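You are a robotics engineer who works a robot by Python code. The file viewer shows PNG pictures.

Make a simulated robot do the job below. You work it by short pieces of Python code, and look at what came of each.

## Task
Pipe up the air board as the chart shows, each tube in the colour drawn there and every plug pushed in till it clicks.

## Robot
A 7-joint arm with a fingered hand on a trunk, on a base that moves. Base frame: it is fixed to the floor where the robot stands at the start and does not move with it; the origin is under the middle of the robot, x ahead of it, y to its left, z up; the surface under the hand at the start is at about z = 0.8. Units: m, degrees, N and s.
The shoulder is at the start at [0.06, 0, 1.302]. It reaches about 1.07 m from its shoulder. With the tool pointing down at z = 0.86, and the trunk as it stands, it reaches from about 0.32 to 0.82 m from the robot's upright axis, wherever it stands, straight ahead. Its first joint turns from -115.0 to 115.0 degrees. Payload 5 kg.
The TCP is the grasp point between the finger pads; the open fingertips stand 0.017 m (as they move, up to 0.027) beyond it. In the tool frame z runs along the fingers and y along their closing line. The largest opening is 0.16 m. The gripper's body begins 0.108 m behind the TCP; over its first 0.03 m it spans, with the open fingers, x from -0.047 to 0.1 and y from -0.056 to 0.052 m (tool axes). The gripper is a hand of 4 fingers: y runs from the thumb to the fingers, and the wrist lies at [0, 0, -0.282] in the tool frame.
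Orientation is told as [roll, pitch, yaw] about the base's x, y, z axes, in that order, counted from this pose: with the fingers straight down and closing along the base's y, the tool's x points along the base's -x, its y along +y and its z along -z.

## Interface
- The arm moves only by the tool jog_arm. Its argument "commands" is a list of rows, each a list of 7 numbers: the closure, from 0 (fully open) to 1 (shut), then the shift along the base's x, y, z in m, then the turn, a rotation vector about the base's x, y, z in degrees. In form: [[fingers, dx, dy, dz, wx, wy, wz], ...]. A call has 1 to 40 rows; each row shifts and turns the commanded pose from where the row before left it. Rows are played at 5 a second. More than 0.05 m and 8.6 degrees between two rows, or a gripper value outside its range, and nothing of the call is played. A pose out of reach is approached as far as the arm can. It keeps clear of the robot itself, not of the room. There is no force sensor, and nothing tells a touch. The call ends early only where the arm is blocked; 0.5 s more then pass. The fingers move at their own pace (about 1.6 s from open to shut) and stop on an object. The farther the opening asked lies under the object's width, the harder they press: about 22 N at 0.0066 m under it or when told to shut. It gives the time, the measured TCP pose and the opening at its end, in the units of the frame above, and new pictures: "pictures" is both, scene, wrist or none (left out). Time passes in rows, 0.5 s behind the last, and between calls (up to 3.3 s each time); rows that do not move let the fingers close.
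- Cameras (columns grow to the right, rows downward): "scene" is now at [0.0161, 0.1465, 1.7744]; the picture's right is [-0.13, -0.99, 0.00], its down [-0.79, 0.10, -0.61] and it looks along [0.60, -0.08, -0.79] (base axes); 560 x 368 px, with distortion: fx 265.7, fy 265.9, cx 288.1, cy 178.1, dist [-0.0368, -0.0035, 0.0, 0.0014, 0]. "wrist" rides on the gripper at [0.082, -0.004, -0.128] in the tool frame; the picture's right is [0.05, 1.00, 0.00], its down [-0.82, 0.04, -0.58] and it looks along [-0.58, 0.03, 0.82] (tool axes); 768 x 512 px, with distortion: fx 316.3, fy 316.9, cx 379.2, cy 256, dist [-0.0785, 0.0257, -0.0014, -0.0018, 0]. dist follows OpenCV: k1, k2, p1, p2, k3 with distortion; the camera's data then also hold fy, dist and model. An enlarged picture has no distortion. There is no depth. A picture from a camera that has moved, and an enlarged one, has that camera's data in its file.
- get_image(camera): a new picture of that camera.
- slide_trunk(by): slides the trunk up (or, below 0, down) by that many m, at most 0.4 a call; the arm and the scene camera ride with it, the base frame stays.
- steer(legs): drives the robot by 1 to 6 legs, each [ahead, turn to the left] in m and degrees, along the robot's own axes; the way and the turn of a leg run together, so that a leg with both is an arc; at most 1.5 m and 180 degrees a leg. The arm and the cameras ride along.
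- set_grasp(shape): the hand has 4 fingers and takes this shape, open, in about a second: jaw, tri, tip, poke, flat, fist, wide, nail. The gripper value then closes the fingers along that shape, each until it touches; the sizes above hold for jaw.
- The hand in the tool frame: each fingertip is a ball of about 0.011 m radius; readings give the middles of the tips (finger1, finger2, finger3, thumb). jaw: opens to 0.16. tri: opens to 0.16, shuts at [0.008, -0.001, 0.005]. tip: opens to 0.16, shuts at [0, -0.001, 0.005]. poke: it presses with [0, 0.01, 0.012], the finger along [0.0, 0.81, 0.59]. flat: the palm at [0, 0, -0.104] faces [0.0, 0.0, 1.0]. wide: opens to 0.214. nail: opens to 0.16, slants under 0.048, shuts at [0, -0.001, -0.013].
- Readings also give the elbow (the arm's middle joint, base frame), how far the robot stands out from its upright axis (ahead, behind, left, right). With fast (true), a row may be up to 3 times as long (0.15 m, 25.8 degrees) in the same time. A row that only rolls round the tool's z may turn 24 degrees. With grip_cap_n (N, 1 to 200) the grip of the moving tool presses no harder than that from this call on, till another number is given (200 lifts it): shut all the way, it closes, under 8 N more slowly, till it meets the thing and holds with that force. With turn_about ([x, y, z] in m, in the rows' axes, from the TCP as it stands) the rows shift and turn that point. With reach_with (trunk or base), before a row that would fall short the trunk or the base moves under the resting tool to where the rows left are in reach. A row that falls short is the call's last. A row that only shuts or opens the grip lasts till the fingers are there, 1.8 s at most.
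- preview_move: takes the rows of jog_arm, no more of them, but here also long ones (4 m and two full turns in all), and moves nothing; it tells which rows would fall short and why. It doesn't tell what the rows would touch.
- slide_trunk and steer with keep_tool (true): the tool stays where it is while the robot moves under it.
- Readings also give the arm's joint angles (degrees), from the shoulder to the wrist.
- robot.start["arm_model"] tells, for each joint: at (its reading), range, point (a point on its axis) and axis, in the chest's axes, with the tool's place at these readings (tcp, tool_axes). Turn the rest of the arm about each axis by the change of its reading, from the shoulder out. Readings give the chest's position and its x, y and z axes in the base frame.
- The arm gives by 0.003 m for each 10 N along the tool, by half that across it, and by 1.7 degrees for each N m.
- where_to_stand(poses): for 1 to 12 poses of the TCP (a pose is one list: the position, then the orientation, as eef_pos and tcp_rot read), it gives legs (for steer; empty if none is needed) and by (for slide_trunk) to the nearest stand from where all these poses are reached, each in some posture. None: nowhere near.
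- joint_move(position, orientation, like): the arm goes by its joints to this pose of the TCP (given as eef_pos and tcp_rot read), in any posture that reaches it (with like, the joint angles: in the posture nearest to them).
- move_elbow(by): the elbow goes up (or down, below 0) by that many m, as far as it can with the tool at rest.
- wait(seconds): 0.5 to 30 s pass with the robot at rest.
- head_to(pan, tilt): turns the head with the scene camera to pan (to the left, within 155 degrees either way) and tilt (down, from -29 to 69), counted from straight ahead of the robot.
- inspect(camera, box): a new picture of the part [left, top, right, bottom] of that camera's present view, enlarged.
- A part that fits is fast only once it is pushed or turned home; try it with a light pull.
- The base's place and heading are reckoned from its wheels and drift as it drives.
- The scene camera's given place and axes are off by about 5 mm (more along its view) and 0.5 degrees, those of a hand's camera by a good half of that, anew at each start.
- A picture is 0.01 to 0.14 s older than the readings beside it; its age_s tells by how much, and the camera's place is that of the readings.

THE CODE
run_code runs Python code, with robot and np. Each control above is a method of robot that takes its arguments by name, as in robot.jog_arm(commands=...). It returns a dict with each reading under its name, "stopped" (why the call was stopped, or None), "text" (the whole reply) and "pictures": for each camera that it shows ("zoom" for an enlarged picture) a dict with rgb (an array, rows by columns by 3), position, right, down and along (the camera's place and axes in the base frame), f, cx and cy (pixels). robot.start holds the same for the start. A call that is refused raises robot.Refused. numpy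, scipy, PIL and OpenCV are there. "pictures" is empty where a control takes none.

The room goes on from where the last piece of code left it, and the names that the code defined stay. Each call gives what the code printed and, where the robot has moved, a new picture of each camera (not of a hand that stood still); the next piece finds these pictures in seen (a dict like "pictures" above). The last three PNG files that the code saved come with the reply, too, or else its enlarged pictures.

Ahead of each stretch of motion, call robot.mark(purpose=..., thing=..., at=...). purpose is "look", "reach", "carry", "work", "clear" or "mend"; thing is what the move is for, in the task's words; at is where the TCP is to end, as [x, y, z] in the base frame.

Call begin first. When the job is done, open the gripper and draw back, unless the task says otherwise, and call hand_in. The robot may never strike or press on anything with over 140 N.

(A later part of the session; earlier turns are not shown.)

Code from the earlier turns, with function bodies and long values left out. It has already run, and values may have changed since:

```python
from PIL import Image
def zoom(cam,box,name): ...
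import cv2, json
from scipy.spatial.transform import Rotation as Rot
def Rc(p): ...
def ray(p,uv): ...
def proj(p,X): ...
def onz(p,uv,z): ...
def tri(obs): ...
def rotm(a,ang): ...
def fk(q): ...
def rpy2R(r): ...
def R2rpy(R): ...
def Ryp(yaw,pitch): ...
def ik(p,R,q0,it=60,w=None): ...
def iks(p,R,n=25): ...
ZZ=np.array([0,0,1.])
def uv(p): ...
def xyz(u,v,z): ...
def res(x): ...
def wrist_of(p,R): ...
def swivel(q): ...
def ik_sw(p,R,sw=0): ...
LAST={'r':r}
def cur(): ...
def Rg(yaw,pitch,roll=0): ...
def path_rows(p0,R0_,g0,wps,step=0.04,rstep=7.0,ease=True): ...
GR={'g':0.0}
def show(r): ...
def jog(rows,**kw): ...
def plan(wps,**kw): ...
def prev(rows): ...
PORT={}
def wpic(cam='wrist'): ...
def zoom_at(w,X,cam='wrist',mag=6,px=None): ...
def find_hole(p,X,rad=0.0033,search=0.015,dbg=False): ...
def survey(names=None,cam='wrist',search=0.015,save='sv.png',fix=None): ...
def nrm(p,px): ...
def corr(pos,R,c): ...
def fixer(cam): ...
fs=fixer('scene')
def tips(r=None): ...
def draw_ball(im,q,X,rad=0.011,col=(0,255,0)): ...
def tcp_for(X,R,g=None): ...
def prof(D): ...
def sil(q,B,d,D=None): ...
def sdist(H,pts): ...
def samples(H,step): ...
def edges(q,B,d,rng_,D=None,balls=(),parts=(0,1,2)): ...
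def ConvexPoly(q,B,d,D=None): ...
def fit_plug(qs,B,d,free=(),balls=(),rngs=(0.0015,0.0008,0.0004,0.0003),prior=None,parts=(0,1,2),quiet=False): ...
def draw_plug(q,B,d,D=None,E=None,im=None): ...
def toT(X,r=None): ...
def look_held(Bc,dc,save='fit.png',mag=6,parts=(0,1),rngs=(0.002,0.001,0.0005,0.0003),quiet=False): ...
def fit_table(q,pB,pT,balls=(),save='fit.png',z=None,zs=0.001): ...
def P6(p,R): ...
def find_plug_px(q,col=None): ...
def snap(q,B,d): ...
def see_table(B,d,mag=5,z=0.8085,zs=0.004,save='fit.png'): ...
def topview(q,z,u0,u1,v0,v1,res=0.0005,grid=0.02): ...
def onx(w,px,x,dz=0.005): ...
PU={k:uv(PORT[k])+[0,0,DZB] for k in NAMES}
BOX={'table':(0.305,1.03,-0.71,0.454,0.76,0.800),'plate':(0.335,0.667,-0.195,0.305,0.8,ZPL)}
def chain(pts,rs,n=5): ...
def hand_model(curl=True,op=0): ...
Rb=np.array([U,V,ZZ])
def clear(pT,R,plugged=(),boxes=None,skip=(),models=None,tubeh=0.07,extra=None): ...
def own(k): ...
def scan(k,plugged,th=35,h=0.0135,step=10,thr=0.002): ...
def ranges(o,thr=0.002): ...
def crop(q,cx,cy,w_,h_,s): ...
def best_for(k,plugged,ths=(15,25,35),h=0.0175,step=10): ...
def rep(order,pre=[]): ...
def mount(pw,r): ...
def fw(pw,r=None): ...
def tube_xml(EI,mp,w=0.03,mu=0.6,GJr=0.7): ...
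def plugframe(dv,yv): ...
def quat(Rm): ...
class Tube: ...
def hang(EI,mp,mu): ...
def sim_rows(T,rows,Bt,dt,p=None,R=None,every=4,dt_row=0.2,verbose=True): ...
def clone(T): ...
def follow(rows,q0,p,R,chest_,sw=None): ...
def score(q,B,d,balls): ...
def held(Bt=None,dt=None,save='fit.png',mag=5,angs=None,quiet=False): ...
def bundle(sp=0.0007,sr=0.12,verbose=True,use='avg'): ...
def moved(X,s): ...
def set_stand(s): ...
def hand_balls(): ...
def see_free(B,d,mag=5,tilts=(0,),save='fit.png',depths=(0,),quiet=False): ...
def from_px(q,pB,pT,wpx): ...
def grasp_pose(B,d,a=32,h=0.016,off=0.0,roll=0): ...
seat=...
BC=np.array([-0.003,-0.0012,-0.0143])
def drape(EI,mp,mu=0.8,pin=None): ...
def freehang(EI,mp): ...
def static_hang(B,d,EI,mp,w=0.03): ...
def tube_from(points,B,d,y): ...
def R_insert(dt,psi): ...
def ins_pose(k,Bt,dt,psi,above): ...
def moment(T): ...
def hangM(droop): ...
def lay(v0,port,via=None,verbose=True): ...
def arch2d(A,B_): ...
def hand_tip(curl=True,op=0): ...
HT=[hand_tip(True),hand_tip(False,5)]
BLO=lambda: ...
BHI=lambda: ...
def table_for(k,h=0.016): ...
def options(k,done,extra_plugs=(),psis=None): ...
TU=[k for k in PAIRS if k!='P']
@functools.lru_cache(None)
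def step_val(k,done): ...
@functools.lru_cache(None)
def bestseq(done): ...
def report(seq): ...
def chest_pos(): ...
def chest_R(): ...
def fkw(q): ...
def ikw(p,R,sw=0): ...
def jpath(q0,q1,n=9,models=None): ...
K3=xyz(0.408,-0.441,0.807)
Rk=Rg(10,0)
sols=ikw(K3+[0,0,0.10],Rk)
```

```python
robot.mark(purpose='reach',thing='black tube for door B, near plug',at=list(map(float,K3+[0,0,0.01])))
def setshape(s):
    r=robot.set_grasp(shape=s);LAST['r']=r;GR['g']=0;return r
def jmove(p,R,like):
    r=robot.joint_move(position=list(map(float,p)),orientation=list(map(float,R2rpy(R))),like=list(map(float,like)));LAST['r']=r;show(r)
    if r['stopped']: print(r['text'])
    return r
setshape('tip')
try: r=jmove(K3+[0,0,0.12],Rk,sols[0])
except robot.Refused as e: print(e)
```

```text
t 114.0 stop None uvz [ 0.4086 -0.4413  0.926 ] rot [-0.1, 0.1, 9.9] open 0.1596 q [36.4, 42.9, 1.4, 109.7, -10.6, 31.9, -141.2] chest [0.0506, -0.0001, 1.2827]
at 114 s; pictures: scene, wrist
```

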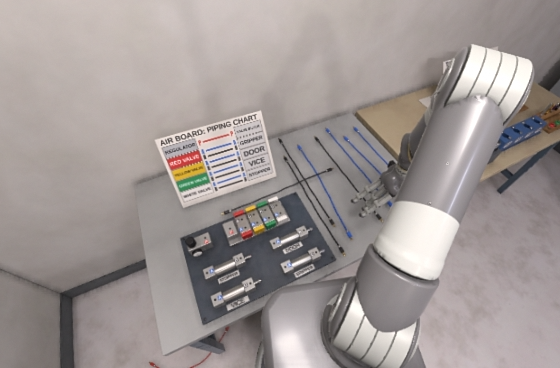

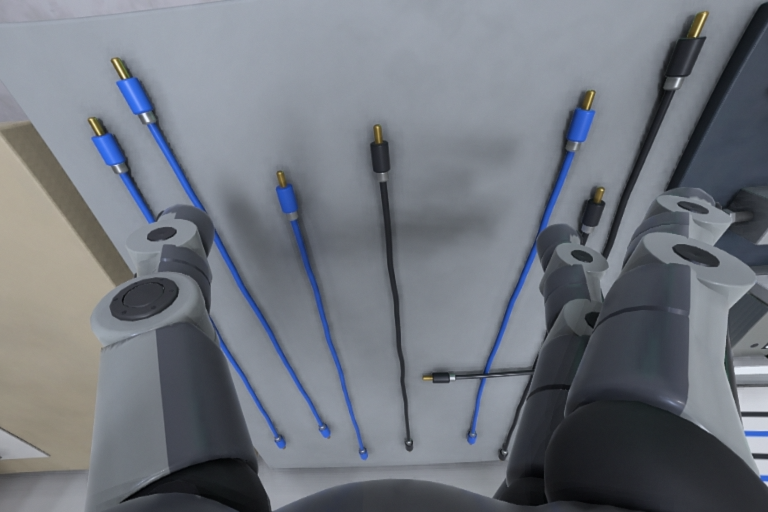

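```python
def see_flat(B,d,mag=5,z=0.8075,zs=0.0015,save='fit.png'):
    w=fw(wpic());q=fw(zoom_at(w,B-0.005*d,mag=mag));best=None;balls=hand_balls()
    for az in(0,-10,10):
        dd=rotm(ZZ,np.radians(az))@d;b_=snap(q,B,dd);o,rr=ray(q,proj(q,b_));b_=o+rr*(z-o[2])/rr[2]
        b_,dd,D,E=fit_plug([q],b_,dd,balls=balls,prior=lambda b,d:np.array([d[2]*100,(b[2]-z)/zs*3]),quiet=True);s=score(q,b_,dd,balls)
        if best is None or s>best[0]: best=(s,b_,dd,E)
    s,B,d,E=best
    if save: Image.fromarray(draw_plug(q,B,d,None,E[0])).save(save)
    yaw=np.degrees(np.arctan2(-d[1],-d[0]));print('score %.0f'%s,'B',uv(B),'d',uv(d),'yaw %.1f'%yaw);return B,d,yaw,q
w=fw(wpic());B=onz(w,(379,143),0.8075);d=onz(w,(378,126),0.8075)-B;d/=np.linalg.norm(d)
B,d,yaw,q=see_flat(B,d)
BT=np.array([-0.002,-0.001,0.005])
Rp=Rg(yaw,0);Xg=B-0.012*d;Xg[2]=0.8115;tgt=Xg-Rp@BT
rows=plan([(tgt+[0,0,0.05],Rp,0.85),(tgt+[0,0,0.012],Rp,0.85),(tgt,Rp,0.85)],step=0.015);rows[0][0]=rows[1][0]=rows[2][0]=0.85
t=prev(rows)
```

```text
score 82 B [ 0.398  -0.4397  0.8011] d [-0.998  -0.0133 -0.0626] yaw 18.8
9 rows: every row is in reach
fingertips at the last pose, as now bent (base frame): [[0.455, -0.184, 0.831], [0.493, -0.205, 0.811], [0.511, -0.163, 0.833], [0.553, -0.378, 0.813]]
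at 114 s; pictures: scene, wrist, fit.png
```

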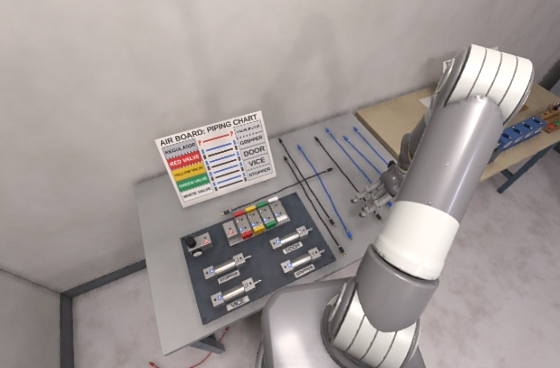

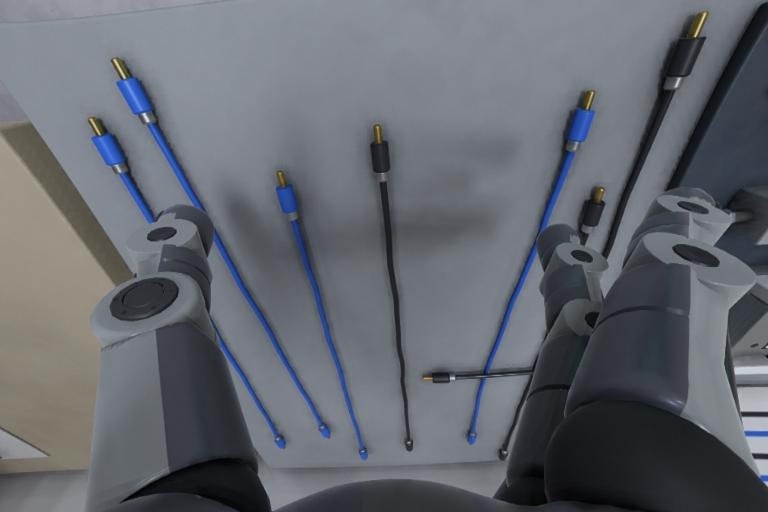

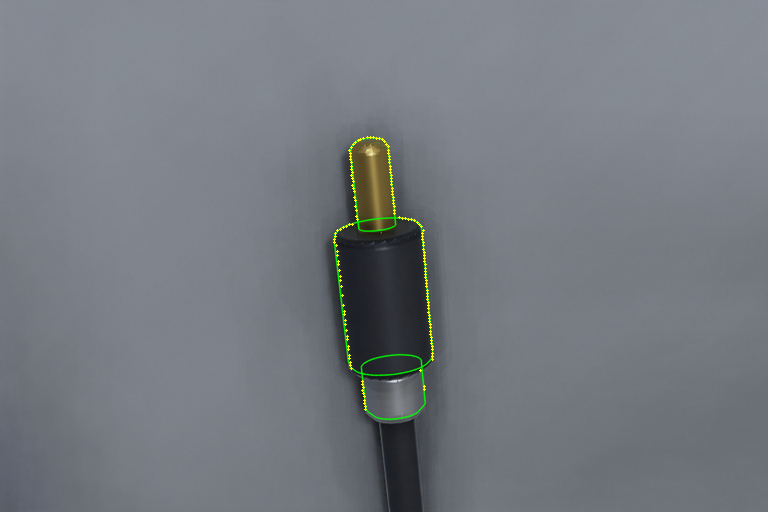

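```python
def at_z(q,B,z):
    o=q['position'];return o+(B-o)*(z-o[2])/(B[2]-o[2])
B=at_z(q,B,0.8073);d=d*[1,1,0];d/=np.linalg.norm(d);print(uv(B))
Xg=B-0.012*d;Xg[2]=0.8115;tgt=Xg-Rp@BT
rows=plan([(tgt+[0,0,0.05],Rp,0.85),(tgt+[0,0,0.012],Rp,0.85),(tgt,Rp,0.85)],step=0.013)
for x_ in rows: x_[0]=0.85
r=jog(rows);print('err',(np.array(r['eef_pos'])-tgt)*1e3,tips()[:,2])
B,d,yaw,q=see_flat(B,d);print(toT(at_z(q,B,0.8073))*1e3)
```

```text
[ 0.3963 -0.4395  0.8073]
t 116.4 stop None uvz [ 0.4058 -0.439   0.8194] rot [-0.2, 0.0, 19.0] open 0.0335 q [37.8, 56.8, 2.9, 105.1, -13.3, 21.1, -142.9] chest [0.0503, -0.0002, 1.2828]
err [-0.2967 -0.746   2.9   ] [0.8314 0.8128 0.8339 0.8151]
score 89 B [ 0.3959 -0.4402  0.8089] d [-0.9999 -0.0137 -0.0061] yaw 18.8
[ 9.0572 -0.9352 12.1033]
at 116 s; pictures: scene, wrist, fit.png
```

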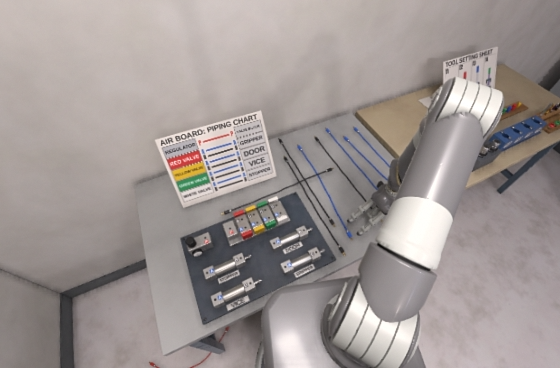

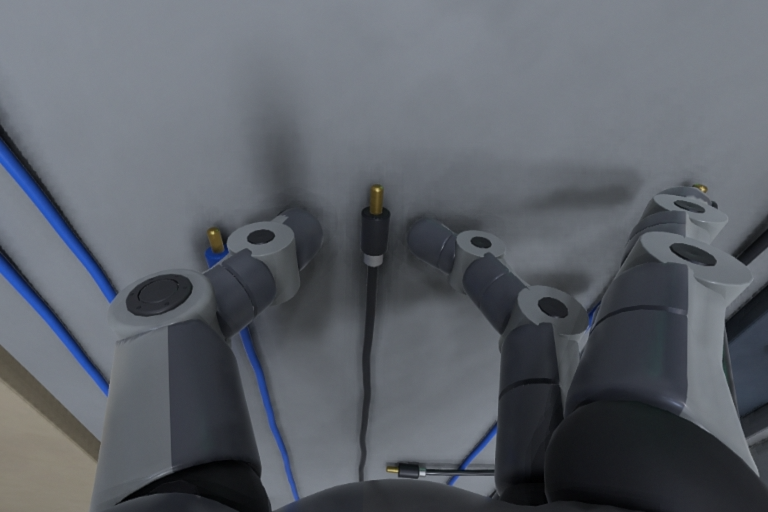

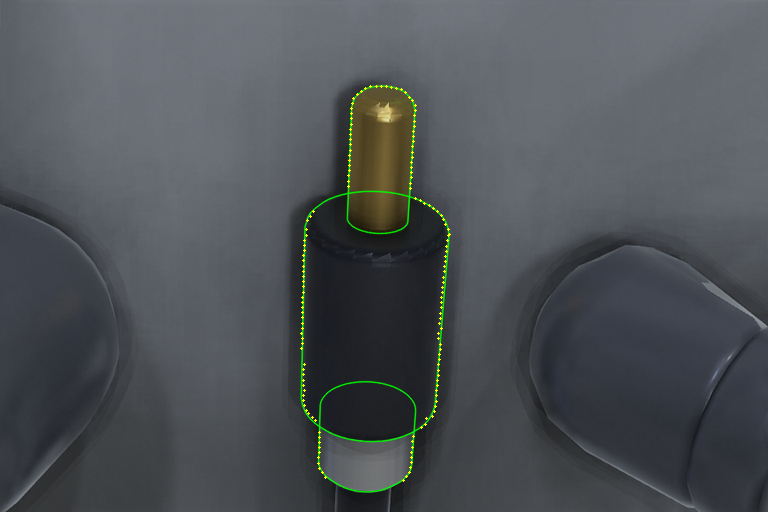

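```python
a_=np.array([-np.cos(np.radians(yaw)),-np.sin(np.radians(yaw)),0])*3.0
r=jog([[0.88,0,0,0.0008]+list(a_),[0.88,0,0,0,0,0,0],[1,0,0,0,0,0,0],[1,0,0,0.004,0,0,0],[1,0,0,0.008,0,0,0],[1,0,0,0.006,0,0,0]],grip_cap_n=5);print(r['fingertips'],tips()[:,2])
w=fw(wpic());q=fw(zoom_at(w,None,px=(378,230),mag=5));Image.fromarray(q['rgb']).save('zp2.png')
```

```text
t 118.3 stop None uvz [ 0.4049 -0.4382  0.8359] rot [-2.7, -0.1, 19.1] open 0.0041 q [35.4, 53.7, 1.1, 108.3, -13.3, 18.6, -140.2] chest [0.0505, -0.0003, 1.2827]
[[0.0305, 0.1182, -0.0091], [0.0001, 0.0071, 0.0062], [-0.0311, 0.1234, -0.0144], [0.0002, -0.0196, 0.0038]] [0.8394 0.8294 0.8445 0.833 ]
at 118 s; pictures: scene, wrist, zp2.png
```

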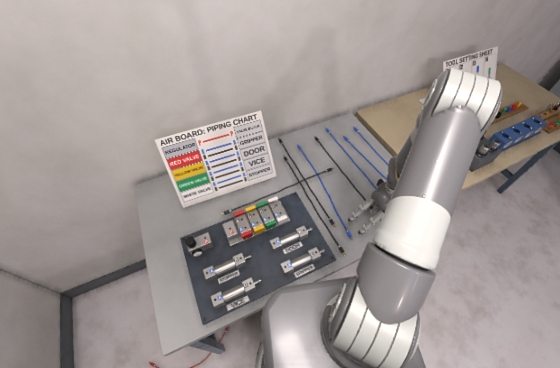

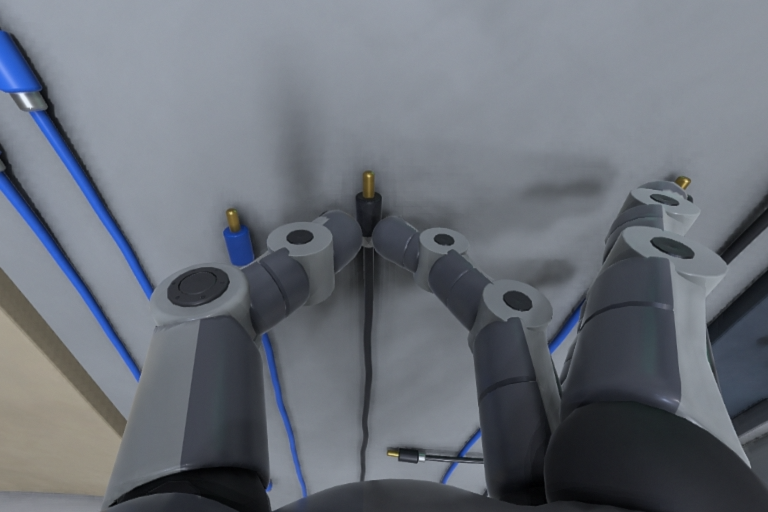

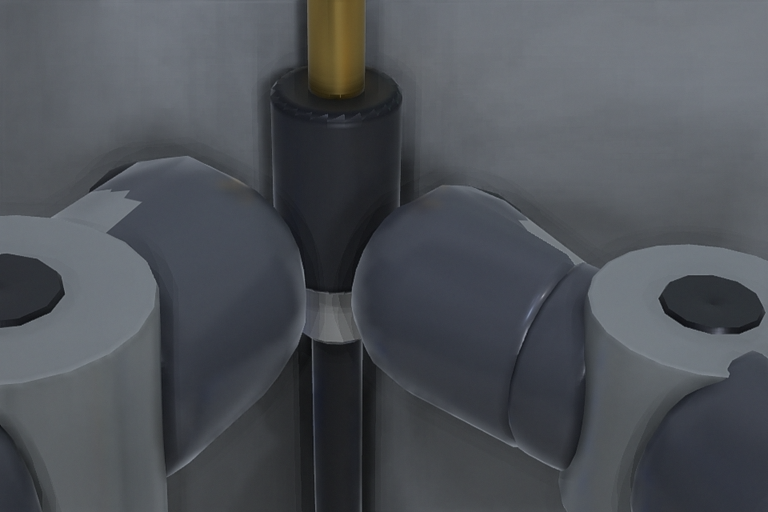

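```python
robot.mark(purpose='mend',thing='black tube for door B, near plug',at=list(map(float,K3)))
p,R=cur();r=jog(plan([(p+[0,0,0.012],Rg(yaw,0),0.9)]))
setshape('nail');r=jog([[0.85,0,0,0,0,0,0]])
B,d,yaw,q=see_flat(B,d);B=at_z(q,B,0.8073);d=d*[1,1,0];d/=np.linalg.norm(d)
def nail_down(B,d,flip=False,h=0.012):
    yaw=np.degrees(np.arctan2(-d[1],-d[0]))+(180 if flip else 0);Rp=Rg(yaw,0)
    Xg=B-h*d;tgt=Xg-Rp@BC;tgt[2]=0.7972;return tgt,Rp
tgt,Rp=nail_down(B,d)
r=jog(plan([(tgt+[0,0,0.012],Rp,0.85),(tgt,Rp,0.85)],step=0.013));print('err',(np.array(r['eef_pos'])-tgt)*1e3,tips()[:,2])
B,d,yaw,q=see_flat(B,d);print(toT(at_z(q,B,0.8073))*1e3)
```

```text
t 119.0 stop None uvz [ 0.4054 -0.4392  0.8482] rot [-0.3, 0.0, 18.5] open 0.0162 q [37.2, 52.7, 2.4, 107.3, -11.9, 22.9, -144.3] chest [0.0507, -0.0002, 1.2829]
t 122.8 stop None uvz [ 0.4053 -0.4392  0.848 ] rot [-0.3, 0.0, 18.5] open 0.0258 q [37.2, 52.8, 2.4, 107.3, -11.9, 22.9, -144.3] chest [0.0505, -0.0003, 1.2829]
score 80 B [ 0.3976 -0.4456  0.8035] d [-0.9946 -0.0511 -0.09  ] yaw 20.9
t 124.3 stop None uvz [ 0.4059 -0.4433  0.7983] rot [0.2, -0.2, 20.9] open 0.0238 q [38.5, 59.8, 3.2, 103.0, -13.2, 20.3, -145.1] chest [0.0504, -0.0002, 1.283]
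err [0.6952 0.8386 1.1   ] [0.8142 0.8107 0.8113 0.8122]
score 120 B [ 0.3962 -0.445   0.8087] d [-0.9988 -0.0486 -0.0023] yaw 20.8
[ 8.8359 -1.169  -9.035 ]
at 124 s; pictures: scene, wrist, fit.png
```

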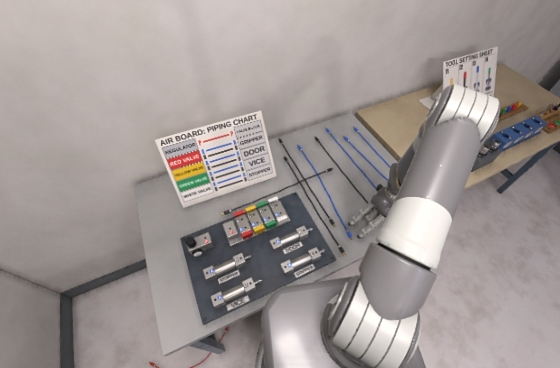

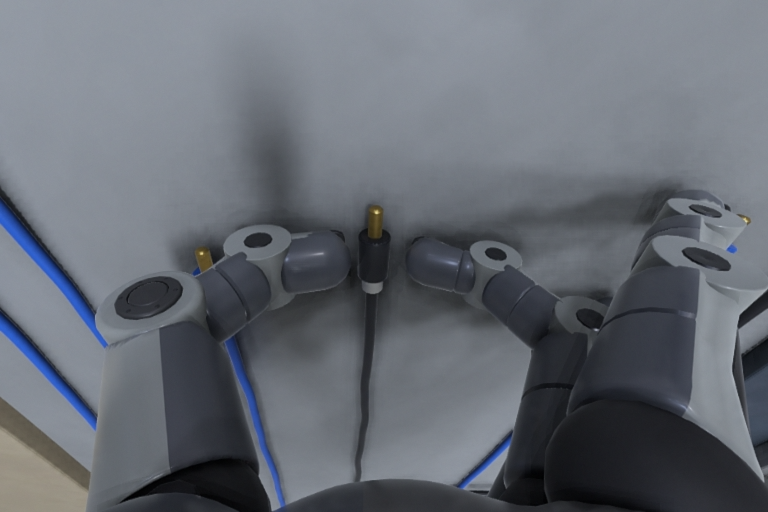

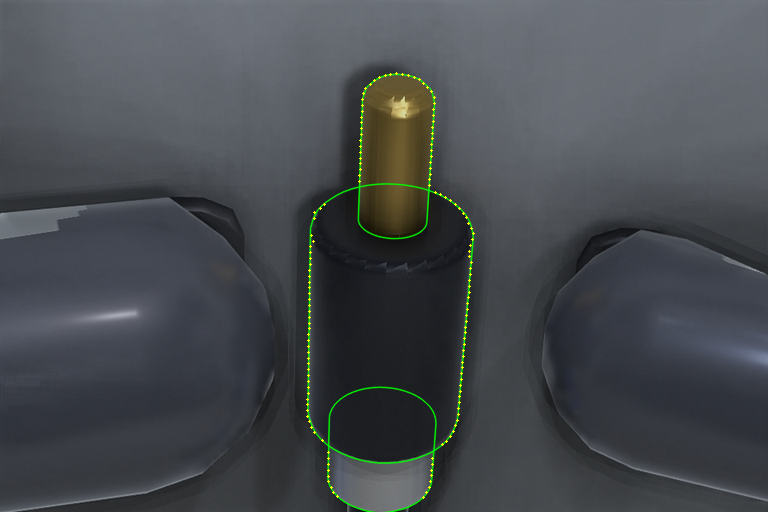

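```python
import inspect as _ins
names=['cur','jog','plan','path_rows','prev','Rg','tcp_for','toT','tips','held','seat','see_flat','see_free','grasp_pose','R_insert','ins_pose','nail_down','zoom_at','wpic','fw','survey','find_hole','setshape','from_px','fit_plug','snap','draw_plug','at_z']
Image.fromarray(wpic('wrist')['rgb']).save('w.png');Image.fromarray(cv2.resize(wpic('scene')['rgb'],None,fx=2,fy=2,interpolation=cv2.INTER_CUBIC)).save('s.png')
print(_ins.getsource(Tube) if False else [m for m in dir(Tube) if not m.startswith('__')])
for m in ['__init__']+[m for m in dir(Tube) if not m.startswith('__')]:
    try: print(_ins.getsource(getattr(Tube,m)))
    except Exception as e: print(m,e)
```

```text
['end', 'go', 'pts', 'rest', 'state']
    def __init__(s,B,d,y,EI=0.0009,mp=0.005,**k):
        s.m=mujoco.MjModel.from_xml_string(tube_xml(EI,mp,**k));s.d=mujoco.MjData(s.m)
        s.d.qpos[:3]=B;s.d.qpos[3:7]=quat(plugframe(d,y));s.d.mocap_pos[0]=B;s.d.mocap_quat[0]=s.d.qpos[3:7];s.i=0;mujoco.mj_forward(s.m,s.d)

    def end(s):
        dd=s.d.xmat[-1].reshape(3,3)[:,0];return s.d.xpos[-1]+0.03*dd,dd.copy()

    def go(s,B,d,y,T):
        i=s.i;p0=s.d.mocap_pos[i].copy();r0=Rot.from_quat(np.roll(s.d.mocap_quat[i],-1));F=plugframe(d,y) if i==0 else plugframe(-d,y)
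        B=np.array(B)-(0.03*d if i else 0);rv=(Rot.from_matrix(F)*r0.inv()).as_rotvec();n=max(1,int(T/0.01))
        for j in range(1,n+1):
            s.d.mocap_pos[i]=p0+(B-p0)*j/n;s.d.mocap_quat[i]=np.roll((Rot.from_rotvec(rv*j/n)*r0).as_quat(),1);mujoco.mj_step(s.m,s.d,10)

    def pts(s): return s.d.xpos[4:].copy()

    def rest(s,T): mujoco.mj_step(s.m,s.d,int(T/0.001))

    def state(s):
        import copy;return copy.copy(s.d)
at 124 s; pictures: w.png, s.png
```

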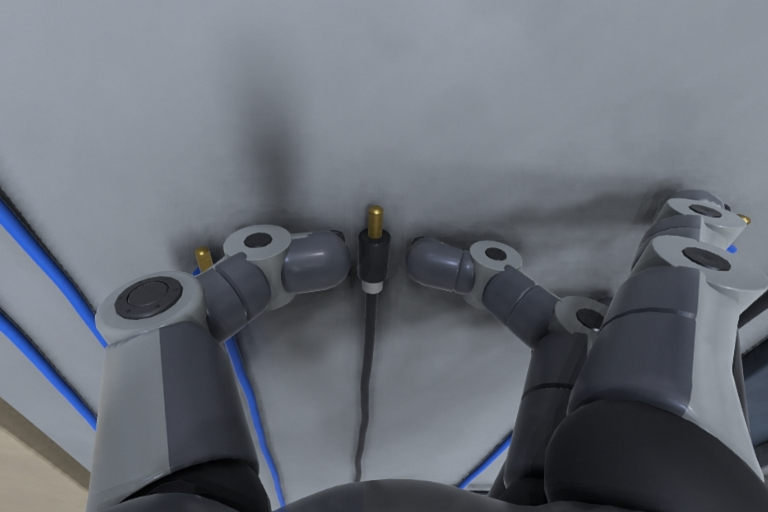

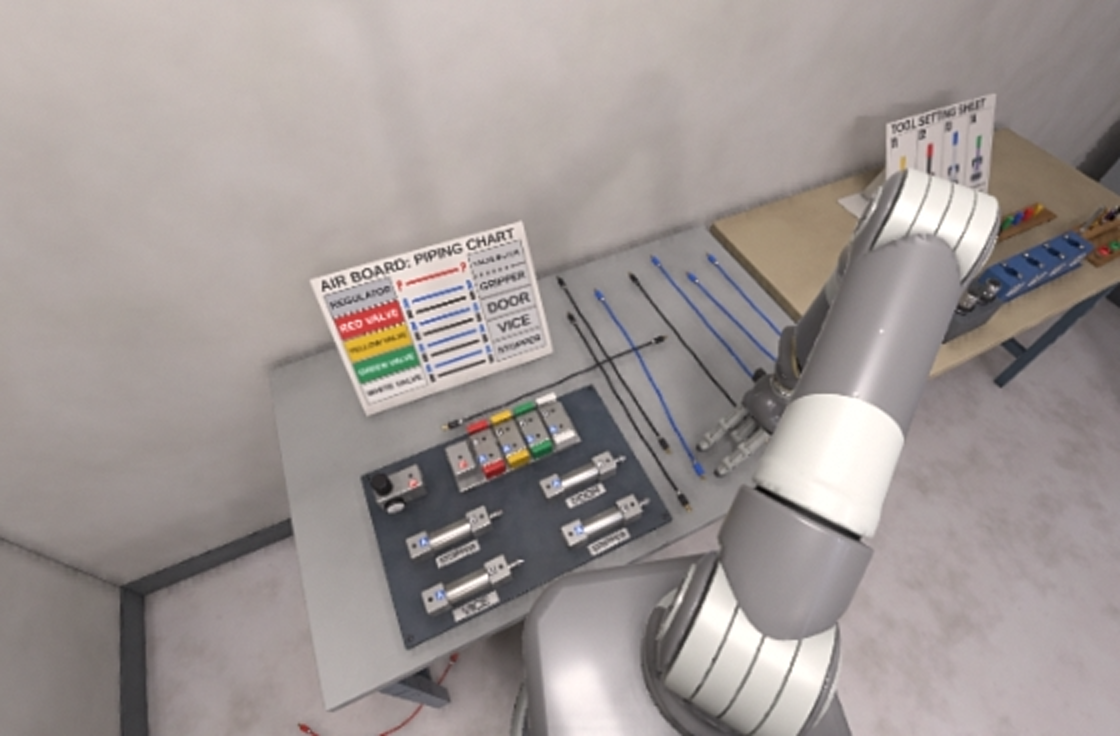

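```python
p,R=cur()
robot.mark(purpose='reach',thing='black tube, near plug',at=list(map(float,p)))
r=jog([[1,0,0,0,0,0,0],[1,0,0,0.008,0,0,0],[1,0,0,0.008,0,0,0]],grip_cap_n=5)
Bt,dt,B,d,q=held(angs=(80,90,100));seat(Bt,dt);print(uv(B))
```

```text
t 125.4 stop None uvz [ 0.4035 -0.4434  0.8127] rot [0.2, -0.2, 20.9] open 0.0018 q [38.7, 57.7, 3.4, 104.2, -13.6, 21.3, -145.3] chest [0.0506, -0.0004, 1.2829]
score 65 tool B [ 9.1 -0.9  4.1] d [ 0.9999  0.01   -0.0026] a 90.2 world d [-0.9992 -0.0406 -0.0008]
a 90.2 skew 0.6 h 12.0 offset [ 0.   0.1 18.5]
[ 0.3945 -0.4448  0.8085]
at 125 s; pictures: scene, wrist, fit.png
```

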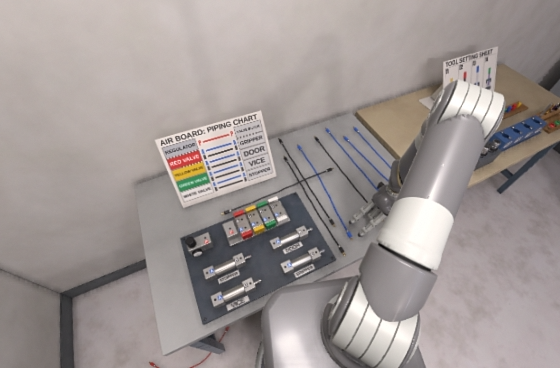

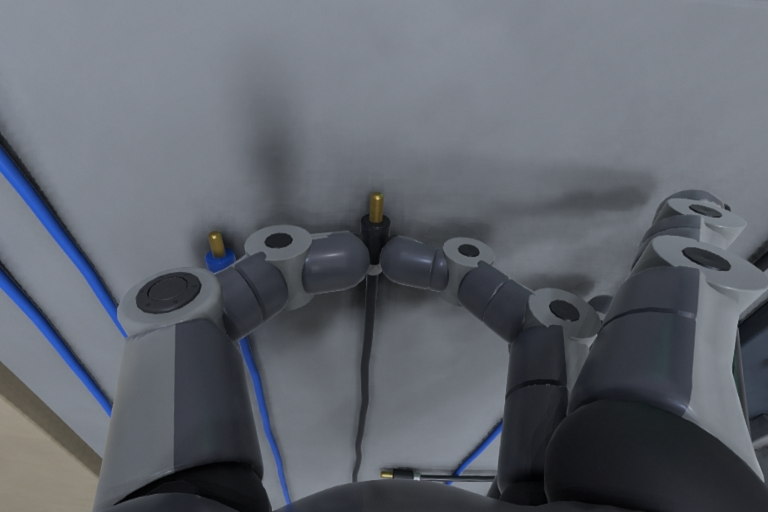

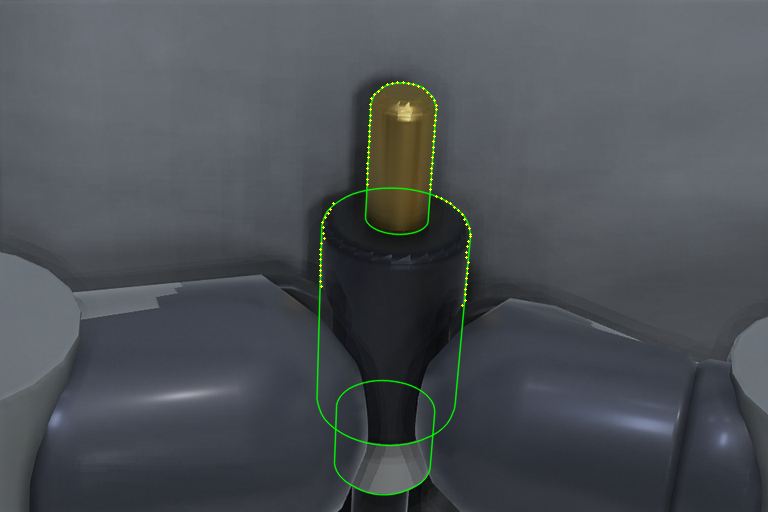

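```python
p,R=cur()
print(np.array(LAST['r']['fingertips']))
robot.mark(purpose='mend',thing='black tube, near plug',at=[float(p[0]),float(p[1]),0.7965])
r=jog([[0.85,0,0,0,0,0,0],[0.85,0,0,-0.008,0,0,0],[0.85,0,0,-0.006,0,0,0],[0.85,0,0,-0.0035,0,0,0],[0.85,0,0,0,0,0,0],[1,0,0,0,0,0,0],[1,0,0,0,0,0,0]],grip_cap_n=5)
print(np.array(r['fingertips']));print(tips()[:,2])
Bt,dt,B,d,q=held(angs=(80,90,100));seat(Bt,dt);print(uv(B))
```

```text
[[ 0.0306  0.1248 -0.0156]
 [ 0.0001  0.0084 -0.0128]
 [-0.0306  0.1214 -0.0115]
 [-0.0004 -0.0149 -0.0143]]
t 128.0 stop None uvz [ 0.4039 -0.4446  0.7983] rot [0.1, -0.2, 20.9] open 0.0105 q [38.7, 59.8, 3.3, 102.9, -13.8, 20.2, -144.7] chest [0.0501, -0.0001, 1.283]
[[ 0.0306  0.1248 -0.0156]
 [ 0.0004  0.0156 -0.0118]
 [-0.0301  0.1249 -0.0155]
 [ 0.     -0.018  -0.0137]]
[0.814  0.8101 0.8141 0.812 ]
score 55 tool B [  8.7   0.5 -10.2] d [1.     0.0062 0.0006] a 90.0 world d [-0.999  -0.0444 -0.0041]
a 90.0 skew 0.4 h 11.7 offset [-0.   1.6  4.1]
[ 0.3951 -0.4445  0.8085]
at 128 s; pictures: scene, wrist, fit.png
```

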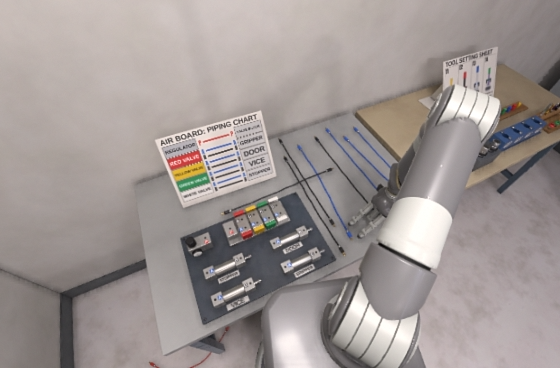

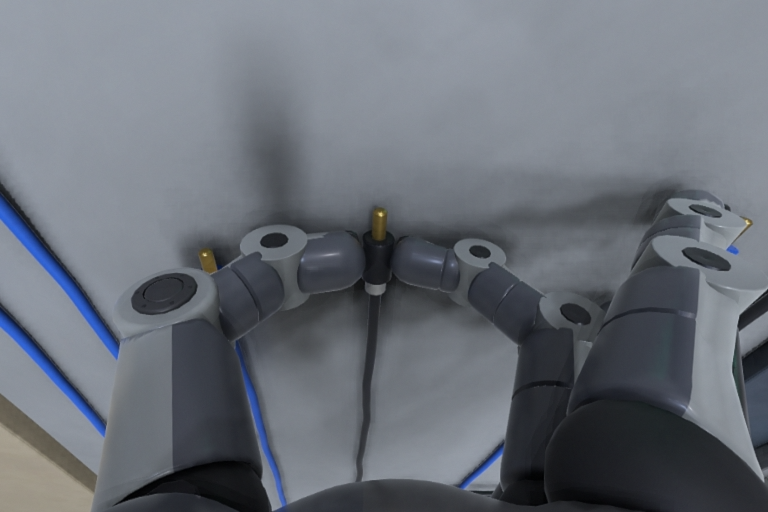

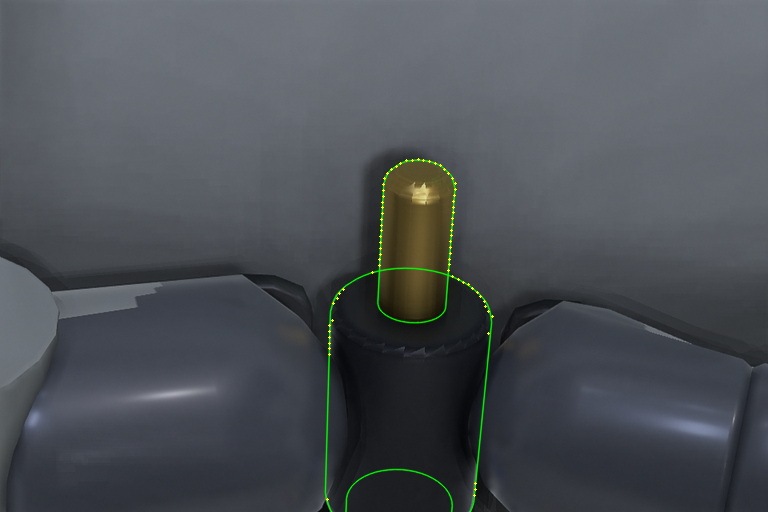

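```python
robot.mark(purpose='carry',thing='black tube, near plug',at=list(map(float,xyz(0.235,-0.44,0.812))))
r=jog([[1,0,0,0.007,0,0,0],[1,0,0,0.008,0,0,0]],grip_cap_n=5)
print(np.array(r['fingertips']))
Bt,dt,B,d,q=held(angs=(80,90,100));seat(Bt,dt);print(uv(B))
```

```text
t 128.9 stop None uvz [ 0.4049 -0.4432  0.8096] rot [0.2, -0.2, 20.9] open 0.0094 q [39.0, 58.1, 3.6, 104.0, -14.1, 21.1, -144.9] chest [0.0506, -0.0003, 1.2829]
[[ 0.0305  0.108  -0.0017]
 [-0.0004  0.0134 -0.0119]
 [-0.0298  0.1082 -0.0024]
 [ 0.     -0.018  -0.0137]]
score 50 tool B [  8.5   0.  -10.1] d [ 0.9996  0.0112 -0.0247] a 91.4 world d [-0.999  -0.0395  0.0212]
a 91.4 skew 0.6 h 11.4 offset [0.1 1.1 4.5]
[ 0.3964 -0.4436  0.8197]
at 129 s; pictures: scene, wrist, fit.png
```

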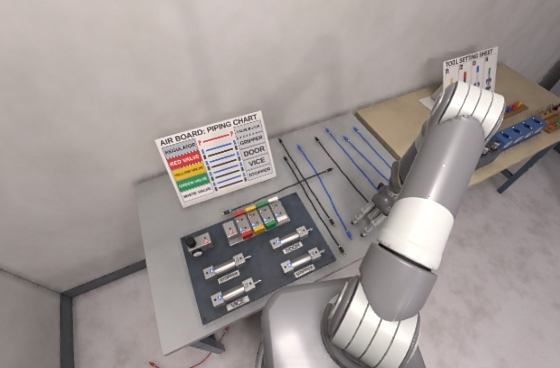

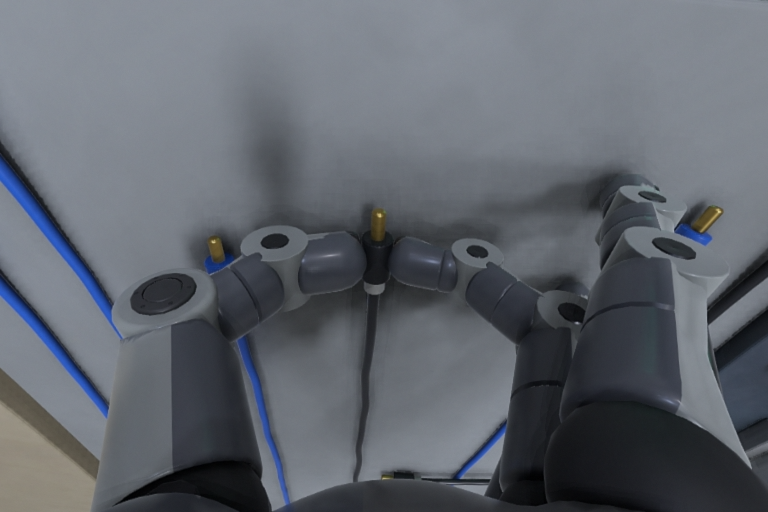

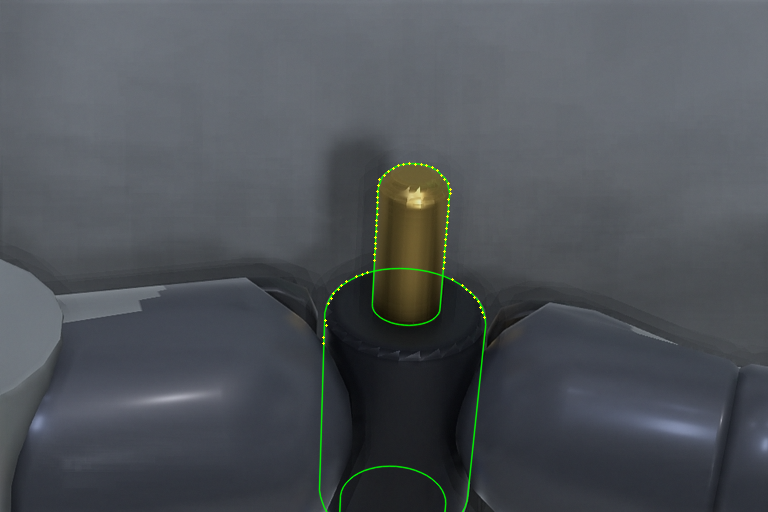

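```python
print(Rb@np.array([0,0,1]))
T0=tube_from(np.array([[0.5,-0.442,0.803],[0.7,-0.44,0.803],[0.875,-0.436,0.807]]),uv(B),Rb@d,Rb@cur()[1][:,1])
wps=[(xyz(0.385,-0.443,0.822),Rg(20,0),1),(xyz(0.238,-0.435,0.822),Rg(9,0),1)]
rows=plan(wps,step=0.035);prev(rows)
print(follow(rows,LAST['r']['joint angles'],*cur(),chest_pos())[-1].round(0))
for k in ['doorB']:
    for th in (15,20,25,30):
        o=[]
        for psi in range(-180,180,20):
            R_=Rg(psi+18,-th);pT=PU[k]+[0,0,0.0135]-Rb@R_@BT
            o.append((psi,clear(pT,R_,(),skip=own(k),models=HT)))
        print(th,ranges(o))
```

```text
[0. 0. 1.]
6 rows: every row is in reach
fingertips at the last pose, as now bent (base frame): [[0.314, -0.238, 0.825], [0.359, -0.326, 0.835], [0.374, -0.23, 0.823], [0.364, -0.357, 0.837]]
[  55.   52.    2.  120.  -12.    9. -146.    1.]
15 -180(14) -160(14) -140(15) -120(15) -100(5) -40(2) 0(6) 20(11) 100(9) 120(16) 140(15) 160(14)
20 -180(14) -160(14) -140(14) -120(15) -100(4) -40(4) 0(4) 20(10) 100(6) 120(15) 140(14) 160(14)
25 -180(14) -160(14) -140(14) -120(15) -100(3) -40(6) 0(2) 20(7) 100(3) 120(15) 140(14) 160(14)
30 -180(14) -160(14) -140(14) -120(15) -40(7) 20(4) 120(15) 140(14) 160(14)
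at 129 s; pictures: scene, wrist
```

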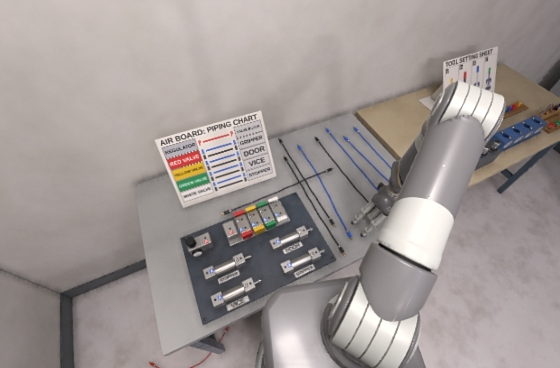

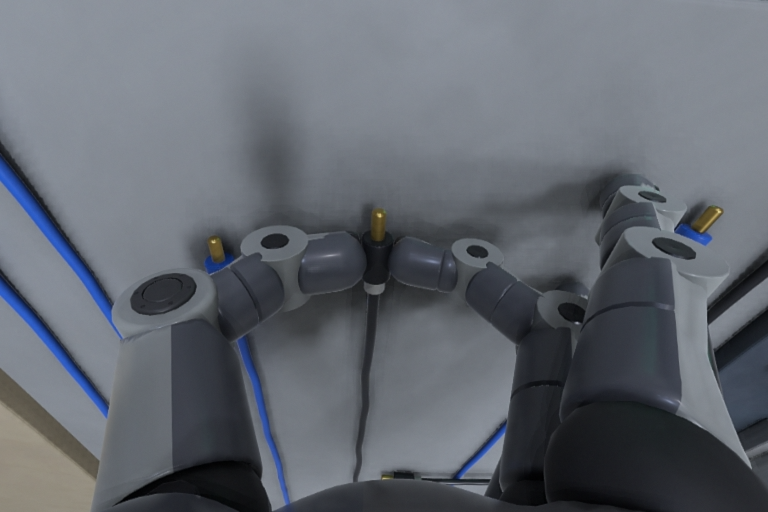

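```python
wps=[(xyz(0.385,-0.443,0.822),Rg(20,0),1),(xyz(0.238,-0.437,0.822),Rg(16,0),1)]
rows=plan(wps,step=0.035);t=prev(rows)
if 'every row' in t:
    r=jog(rows,grip_cap_n=5)
    print(np.array(r['fingertips']))
    Bt,dt,B,d,q=held(Bt,dt,angs=(80,100));seat(Bt,dt);print(uv(B))
```

```text
6 rows: every row is in reach
fingertips at the last pose, as now bent (base frame): [[0.303, -0.246, 0.825], [0.358, -0.328, 0.835], [0.361, -0.231, 0.823], [0.367, -0.359, 0.837]]
t 130.7 stop None uvz [ 0.2379 -0.436   0.8234] rot [-0.2, 0.1, 16.2] open 0.009 q [55.9, 52.1, 2.5, 120.1, -17.9, 9.2, -147.5] chest [0.0503, -0.0004, 1.2829]
[[ 0.03    0.1049  0.0008]
 [-0.0004  0.0134 -0.0119]
 [-0.0307  0.1052  0.0004]
 [ 0.     -0.018  -0.0137]]
score 66 tool B [  8.6  -0.1 -10.2] d [ 0.9988  0.0087 -0.0472] a 92.7 world d [-0.998   0.0403  0.0489]
a 92.7 skew 0.5 h 11.4 offset [0.2 1.  4.6]
[ 0.2293 -0.4358  0.8337]
at 131 s; pictures: scene, wrist, fit.png
```

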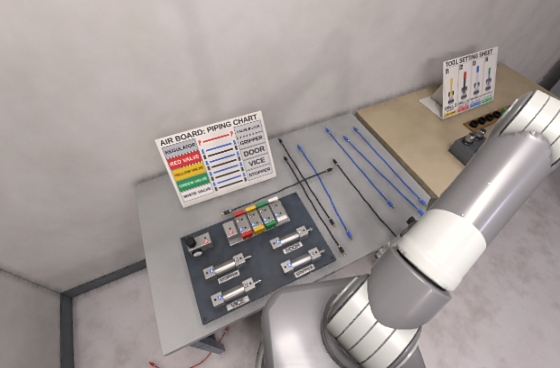

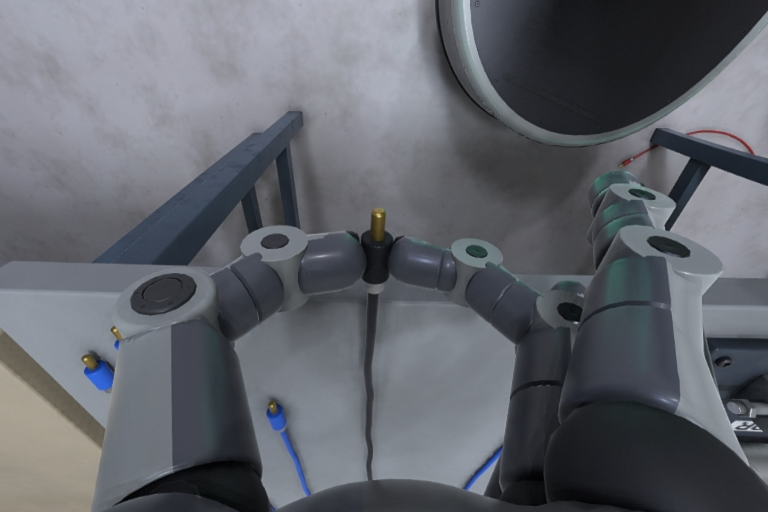

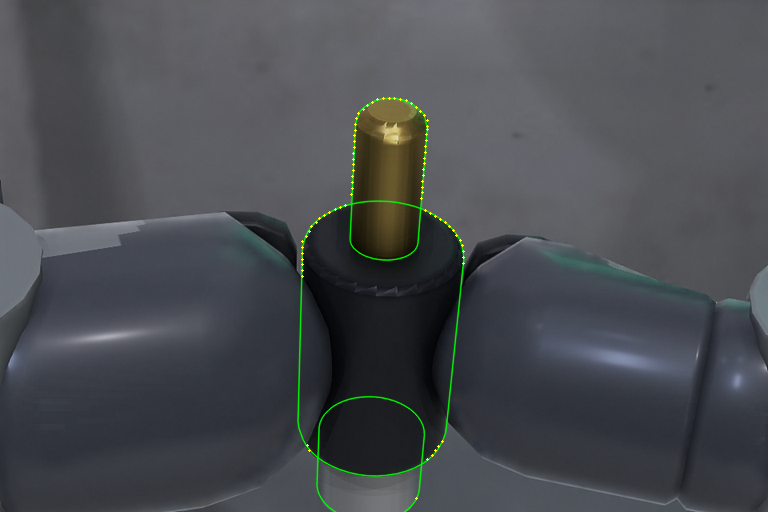

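```python
r=jog([[1,0,0,-0.014,0,0,0],[1,0,0,-0.014,0,0,0],[0.85,0,0,0,0,0,0]],grip_cap_n=5)
robot.mark(purpose='reach',thing='black tube, near plug',at=list(map(float,xyz(0.245,-0.436,0.77))))
r=setshape('tip');show(r);print(np.array(r['fingertips']))
dd=xyz(-np.cos(np.radians(40)),0,-np.sin(np.radians(40)))
B,d,q=see_free(xyz(0.24,-0.436,0.765),dd,mag=4,tilts=(-15,0,15))
```

```text
t 132.7 stop None uvz [ 0.2389 -0.436   0.7945] rot [-0.1, 0.2, 16.1] open 0.0233 q [55.0, 56.4, 1.7, 117.7, -17.8, 6.9, -146.0] chest [0.0505, -0.0004, 1.2829]
t 133.6 stop None uvz [ 0.2389 -0.436   0.7945] rot [-0.1, 0.2, 16.1] open 0.159 q [55.0, 56.4, 1.7, 117.7, -17.8, 6.9, -146.0] chest [0.0505, -0.0004, 1.2829]
[[ 0.0301  0.124  -0.0155]
 [ 0.0001  0.088   0.0073]
 [-0.0298  0.1251 -0.0145]
 [-0.0004 -0.0889  0.0046]]
score 146 B [ 0.234  -0.4376  0.7836] d [-0.9275  0.0079 -0.3738] yaw 17.5 droop 22.0
at 134 s; pictures: scene, wrist, fit.png
```

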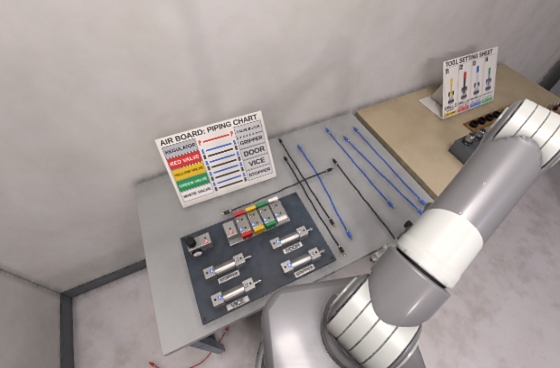

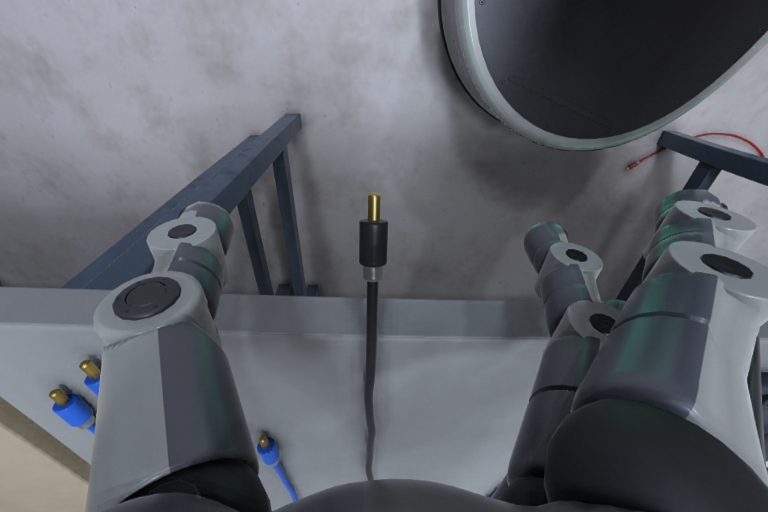

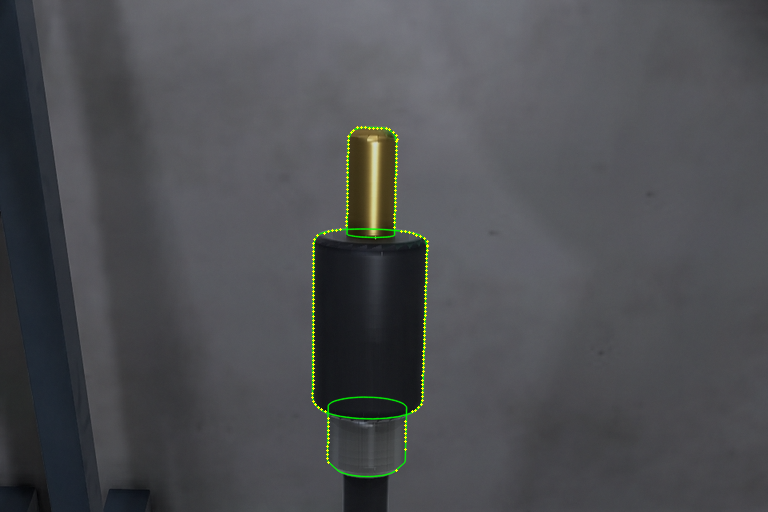

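```python
def gpose(B,d,a=25,h=0.014,off=0.0,roll=0,C=None):
    C=BT if C is None else C
    y=np.cross(d,ZZ);y/=np.linalg.norm(y);y=rotm(d,np.radians(-roll))@y;n=np.cross(y,d);a=np.radians(a)
    z=np.cos(a)*d-np.sin(a)*n;R=np.array([np.cross(y,z),y,z]).T
    return B-h*d-off*n-R@C,R
print(BT,list(BOX.keys()),[list(h.keys()) for h in HT])
for a in (20,25,30,35):
    for roll in (0,10,20,30):
        pg,Rgp=gpose(B,d,a,roll=roll);c=clear(uv(pg),Rgp,models=HT)
        qq,ok=ik(pg-chest_pos(),Rgp,np.array(LAST['r']['joint angles']))
        print(a,roll,R2rpy(Rgp).round(0),'%.4f %s %s'%c,np.round(qq),ok)
```

```text
[-0.002 -0.001  0.005] ['table', 'plate', 'stopA', 'stopB', 'stopbar', 'stoprod', 'viceA', 'viceB', 'vicebar', 'vicerod', 'doorA', 'doorB', 'doorbar', 'doorrod', 'gripA', 'gripB', 'gripbar', 'griprod', 'valves', 'fcap', 'bcap', 'Pblk', 'rail', 'reg', 'knob', 'gauge'] [['thumb', 'f2', 'f1', 'f3', 'palm', 'cam'], ['thumb', 'f2', 'f1', 'f3', 'palm', 'cam']]
20 0 [-0. 48. 18.] -0.0088 f3 table [  13.   78.  -23.   88.  -27.   62. -141.] True
20 10 [14. 47. 31.] 0.0041 f3 table [  18.   78.  -19.   85.  -32.   67. -150.] True
20 20 [26. 44. 44.] -0.0045 thumb table [  22.   79.  -15.   82.  -37.   73. -161.] True
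20 30 [37. 39. 55.] -0.0090 thumb table [  26.   80.  -11.   78.  -41.   79. -171.] True
25 0 [-0. 43. 18.] -0.0059 f3 table [  14.   75.  -22.   92.  -25.   55. -140.] True
25 10 [13. 42. 30.] 0.0068 f3 table [  20.   75.  -17.   89.  -30.   61. -150.] True
25 20 [24. 39. 41.] -0.0002 thumb table [  25.   76.  -12.   85.  -35.   68. -160.] True
25 30 [34. 35. 51.] -0.0061 thumb table [  30.   78.   -8.   80.  -40.   76. -171.] True
30 0 [ 0. 38. 18.] -0.0016 f3 table [  17.   72.  -21.   96.  -23.   48. -139.] True
30 10 [12. 37. 28.] 0.0089 f3 table [  23.   72.  -15.   92.  -29.   56. -149.] True
30 20 [23. 35. 39.] 0.0047 thumb table [  29.   73.  -10.   87.  -34.   64. -160.] True
30 30 [33. 31. 48.] -0.0030 thumb table [  33.   75.   -6.   82.  -39.   73. -171.] True
35 0 [-0. 33. 18.] 0.0003 f3 table [  19.   69.  -19.  100.  -21.   42. -139.] True
35 10 [11. 32. 27.] 0.0117 f3 table [  27.   69.  -13.   95.  -27.   50. -149.] True
35 20 [21. 30. 36.] 0.0097 thumb table [  33.   71.   -8.   90.  -33.   60. -160.] True
35 30 [31. 26. 45.] 0.0005 thumb table [  37.   73.   -3.   83.  -38.   71. -172.] True
at 134 s; pictures: none, as the robot has not moved
```

```python
pg,Rgp=gpose(B,d,28,h=0.016,roll=10)
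p,R=cur()
from scipy.spatial.transform import Slerp
def rmid(R0,R1,t): return Slerp([0,1],Rot.from_matrix([R0,R1]))(t).as_matrix()
rows=plan([(0.5*(p+pg)+[0,0,0.002],rmid(R,Rgp,0.35),0.65),(pg,Rgp,0.8)],rstep=6.5);t=prev(rows)
def chk(rows,models=HT,plugged=(),skip=(),extra=None,p=None,R=None):
    if p is None: p,R=cur()
    out=[]
    for row in rows:
        p=p+np.array(row[1:4]);R=Rot.from_rotvec(row[4:7],degrees=True).as_matrix()@R
        out.append(clear(uv(p),R,plugged,skip=skip,models=models,extra=extra))
    print(' '.join('%d'%(c[0]*1e3) for c in out),min(out)[1:]);return min(out)[0]
chk(rows)
if 'every row' in t:
    r=jog(rows);print(np.array(r['fingertips']))
    B,d,q=see_free(B,d,mag=5,tilts=(-8,0,8))
    Bt=toT(B);dt=cur()[1].T@d
    def seat2(Bt,dt,C=None):
        C=BT if C is None else C
        h=(Bt-C)@dt;off=Bt-h*dt-C;print('a %.1f'%np.degrees(np.arctan2(dt[0],dt[2])),'skew %.1f'%np.degrees(np.arcsin(dt[1])),'h %.1f'%(h*1e3),'offset',(off*1e3).round(1));return h,off
    seat2(Bt,dt)
```

```text
8 rows: every row is in reach
fingertips at the last pose, as now bent (base frame): [[0.318, -0.235, 0.846], [0.337, -0.259, 0.805], [0.358, -0.211, 0.808], [0.402, -0.422, 0.778]]
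21 18 16 14 12 10 8 6 ('f3', 'table')
t 135.7 stop None uvz [ 0.2512 -0.437   0.7961] rot [11.8, 39.0, 28.6] open 0.059 q [21.5, 72.8, -16.4, 90.7, -28.2, 58.1, -149.8] chest [0.0504, -0.0004, 1.2826]
[[ 0.0299  0.1224 -0.0141]
 [-0.0008  0.0323  0.0071]
 [-0.0298  0.1251 -0.0145]
 [ 0.0003 -0.0513  0.0052]]
score 134 B [ 0.2339 -0.4373  0.7848] d [-0.9444  0.004  -0.3289] yaw 17.8 droop 19.2
a 30.9 skew 0.1 h 16.9 offset [-0.5 -0.2  0.3]
at 136 s; pictures: scene, wrist, fit.png
```

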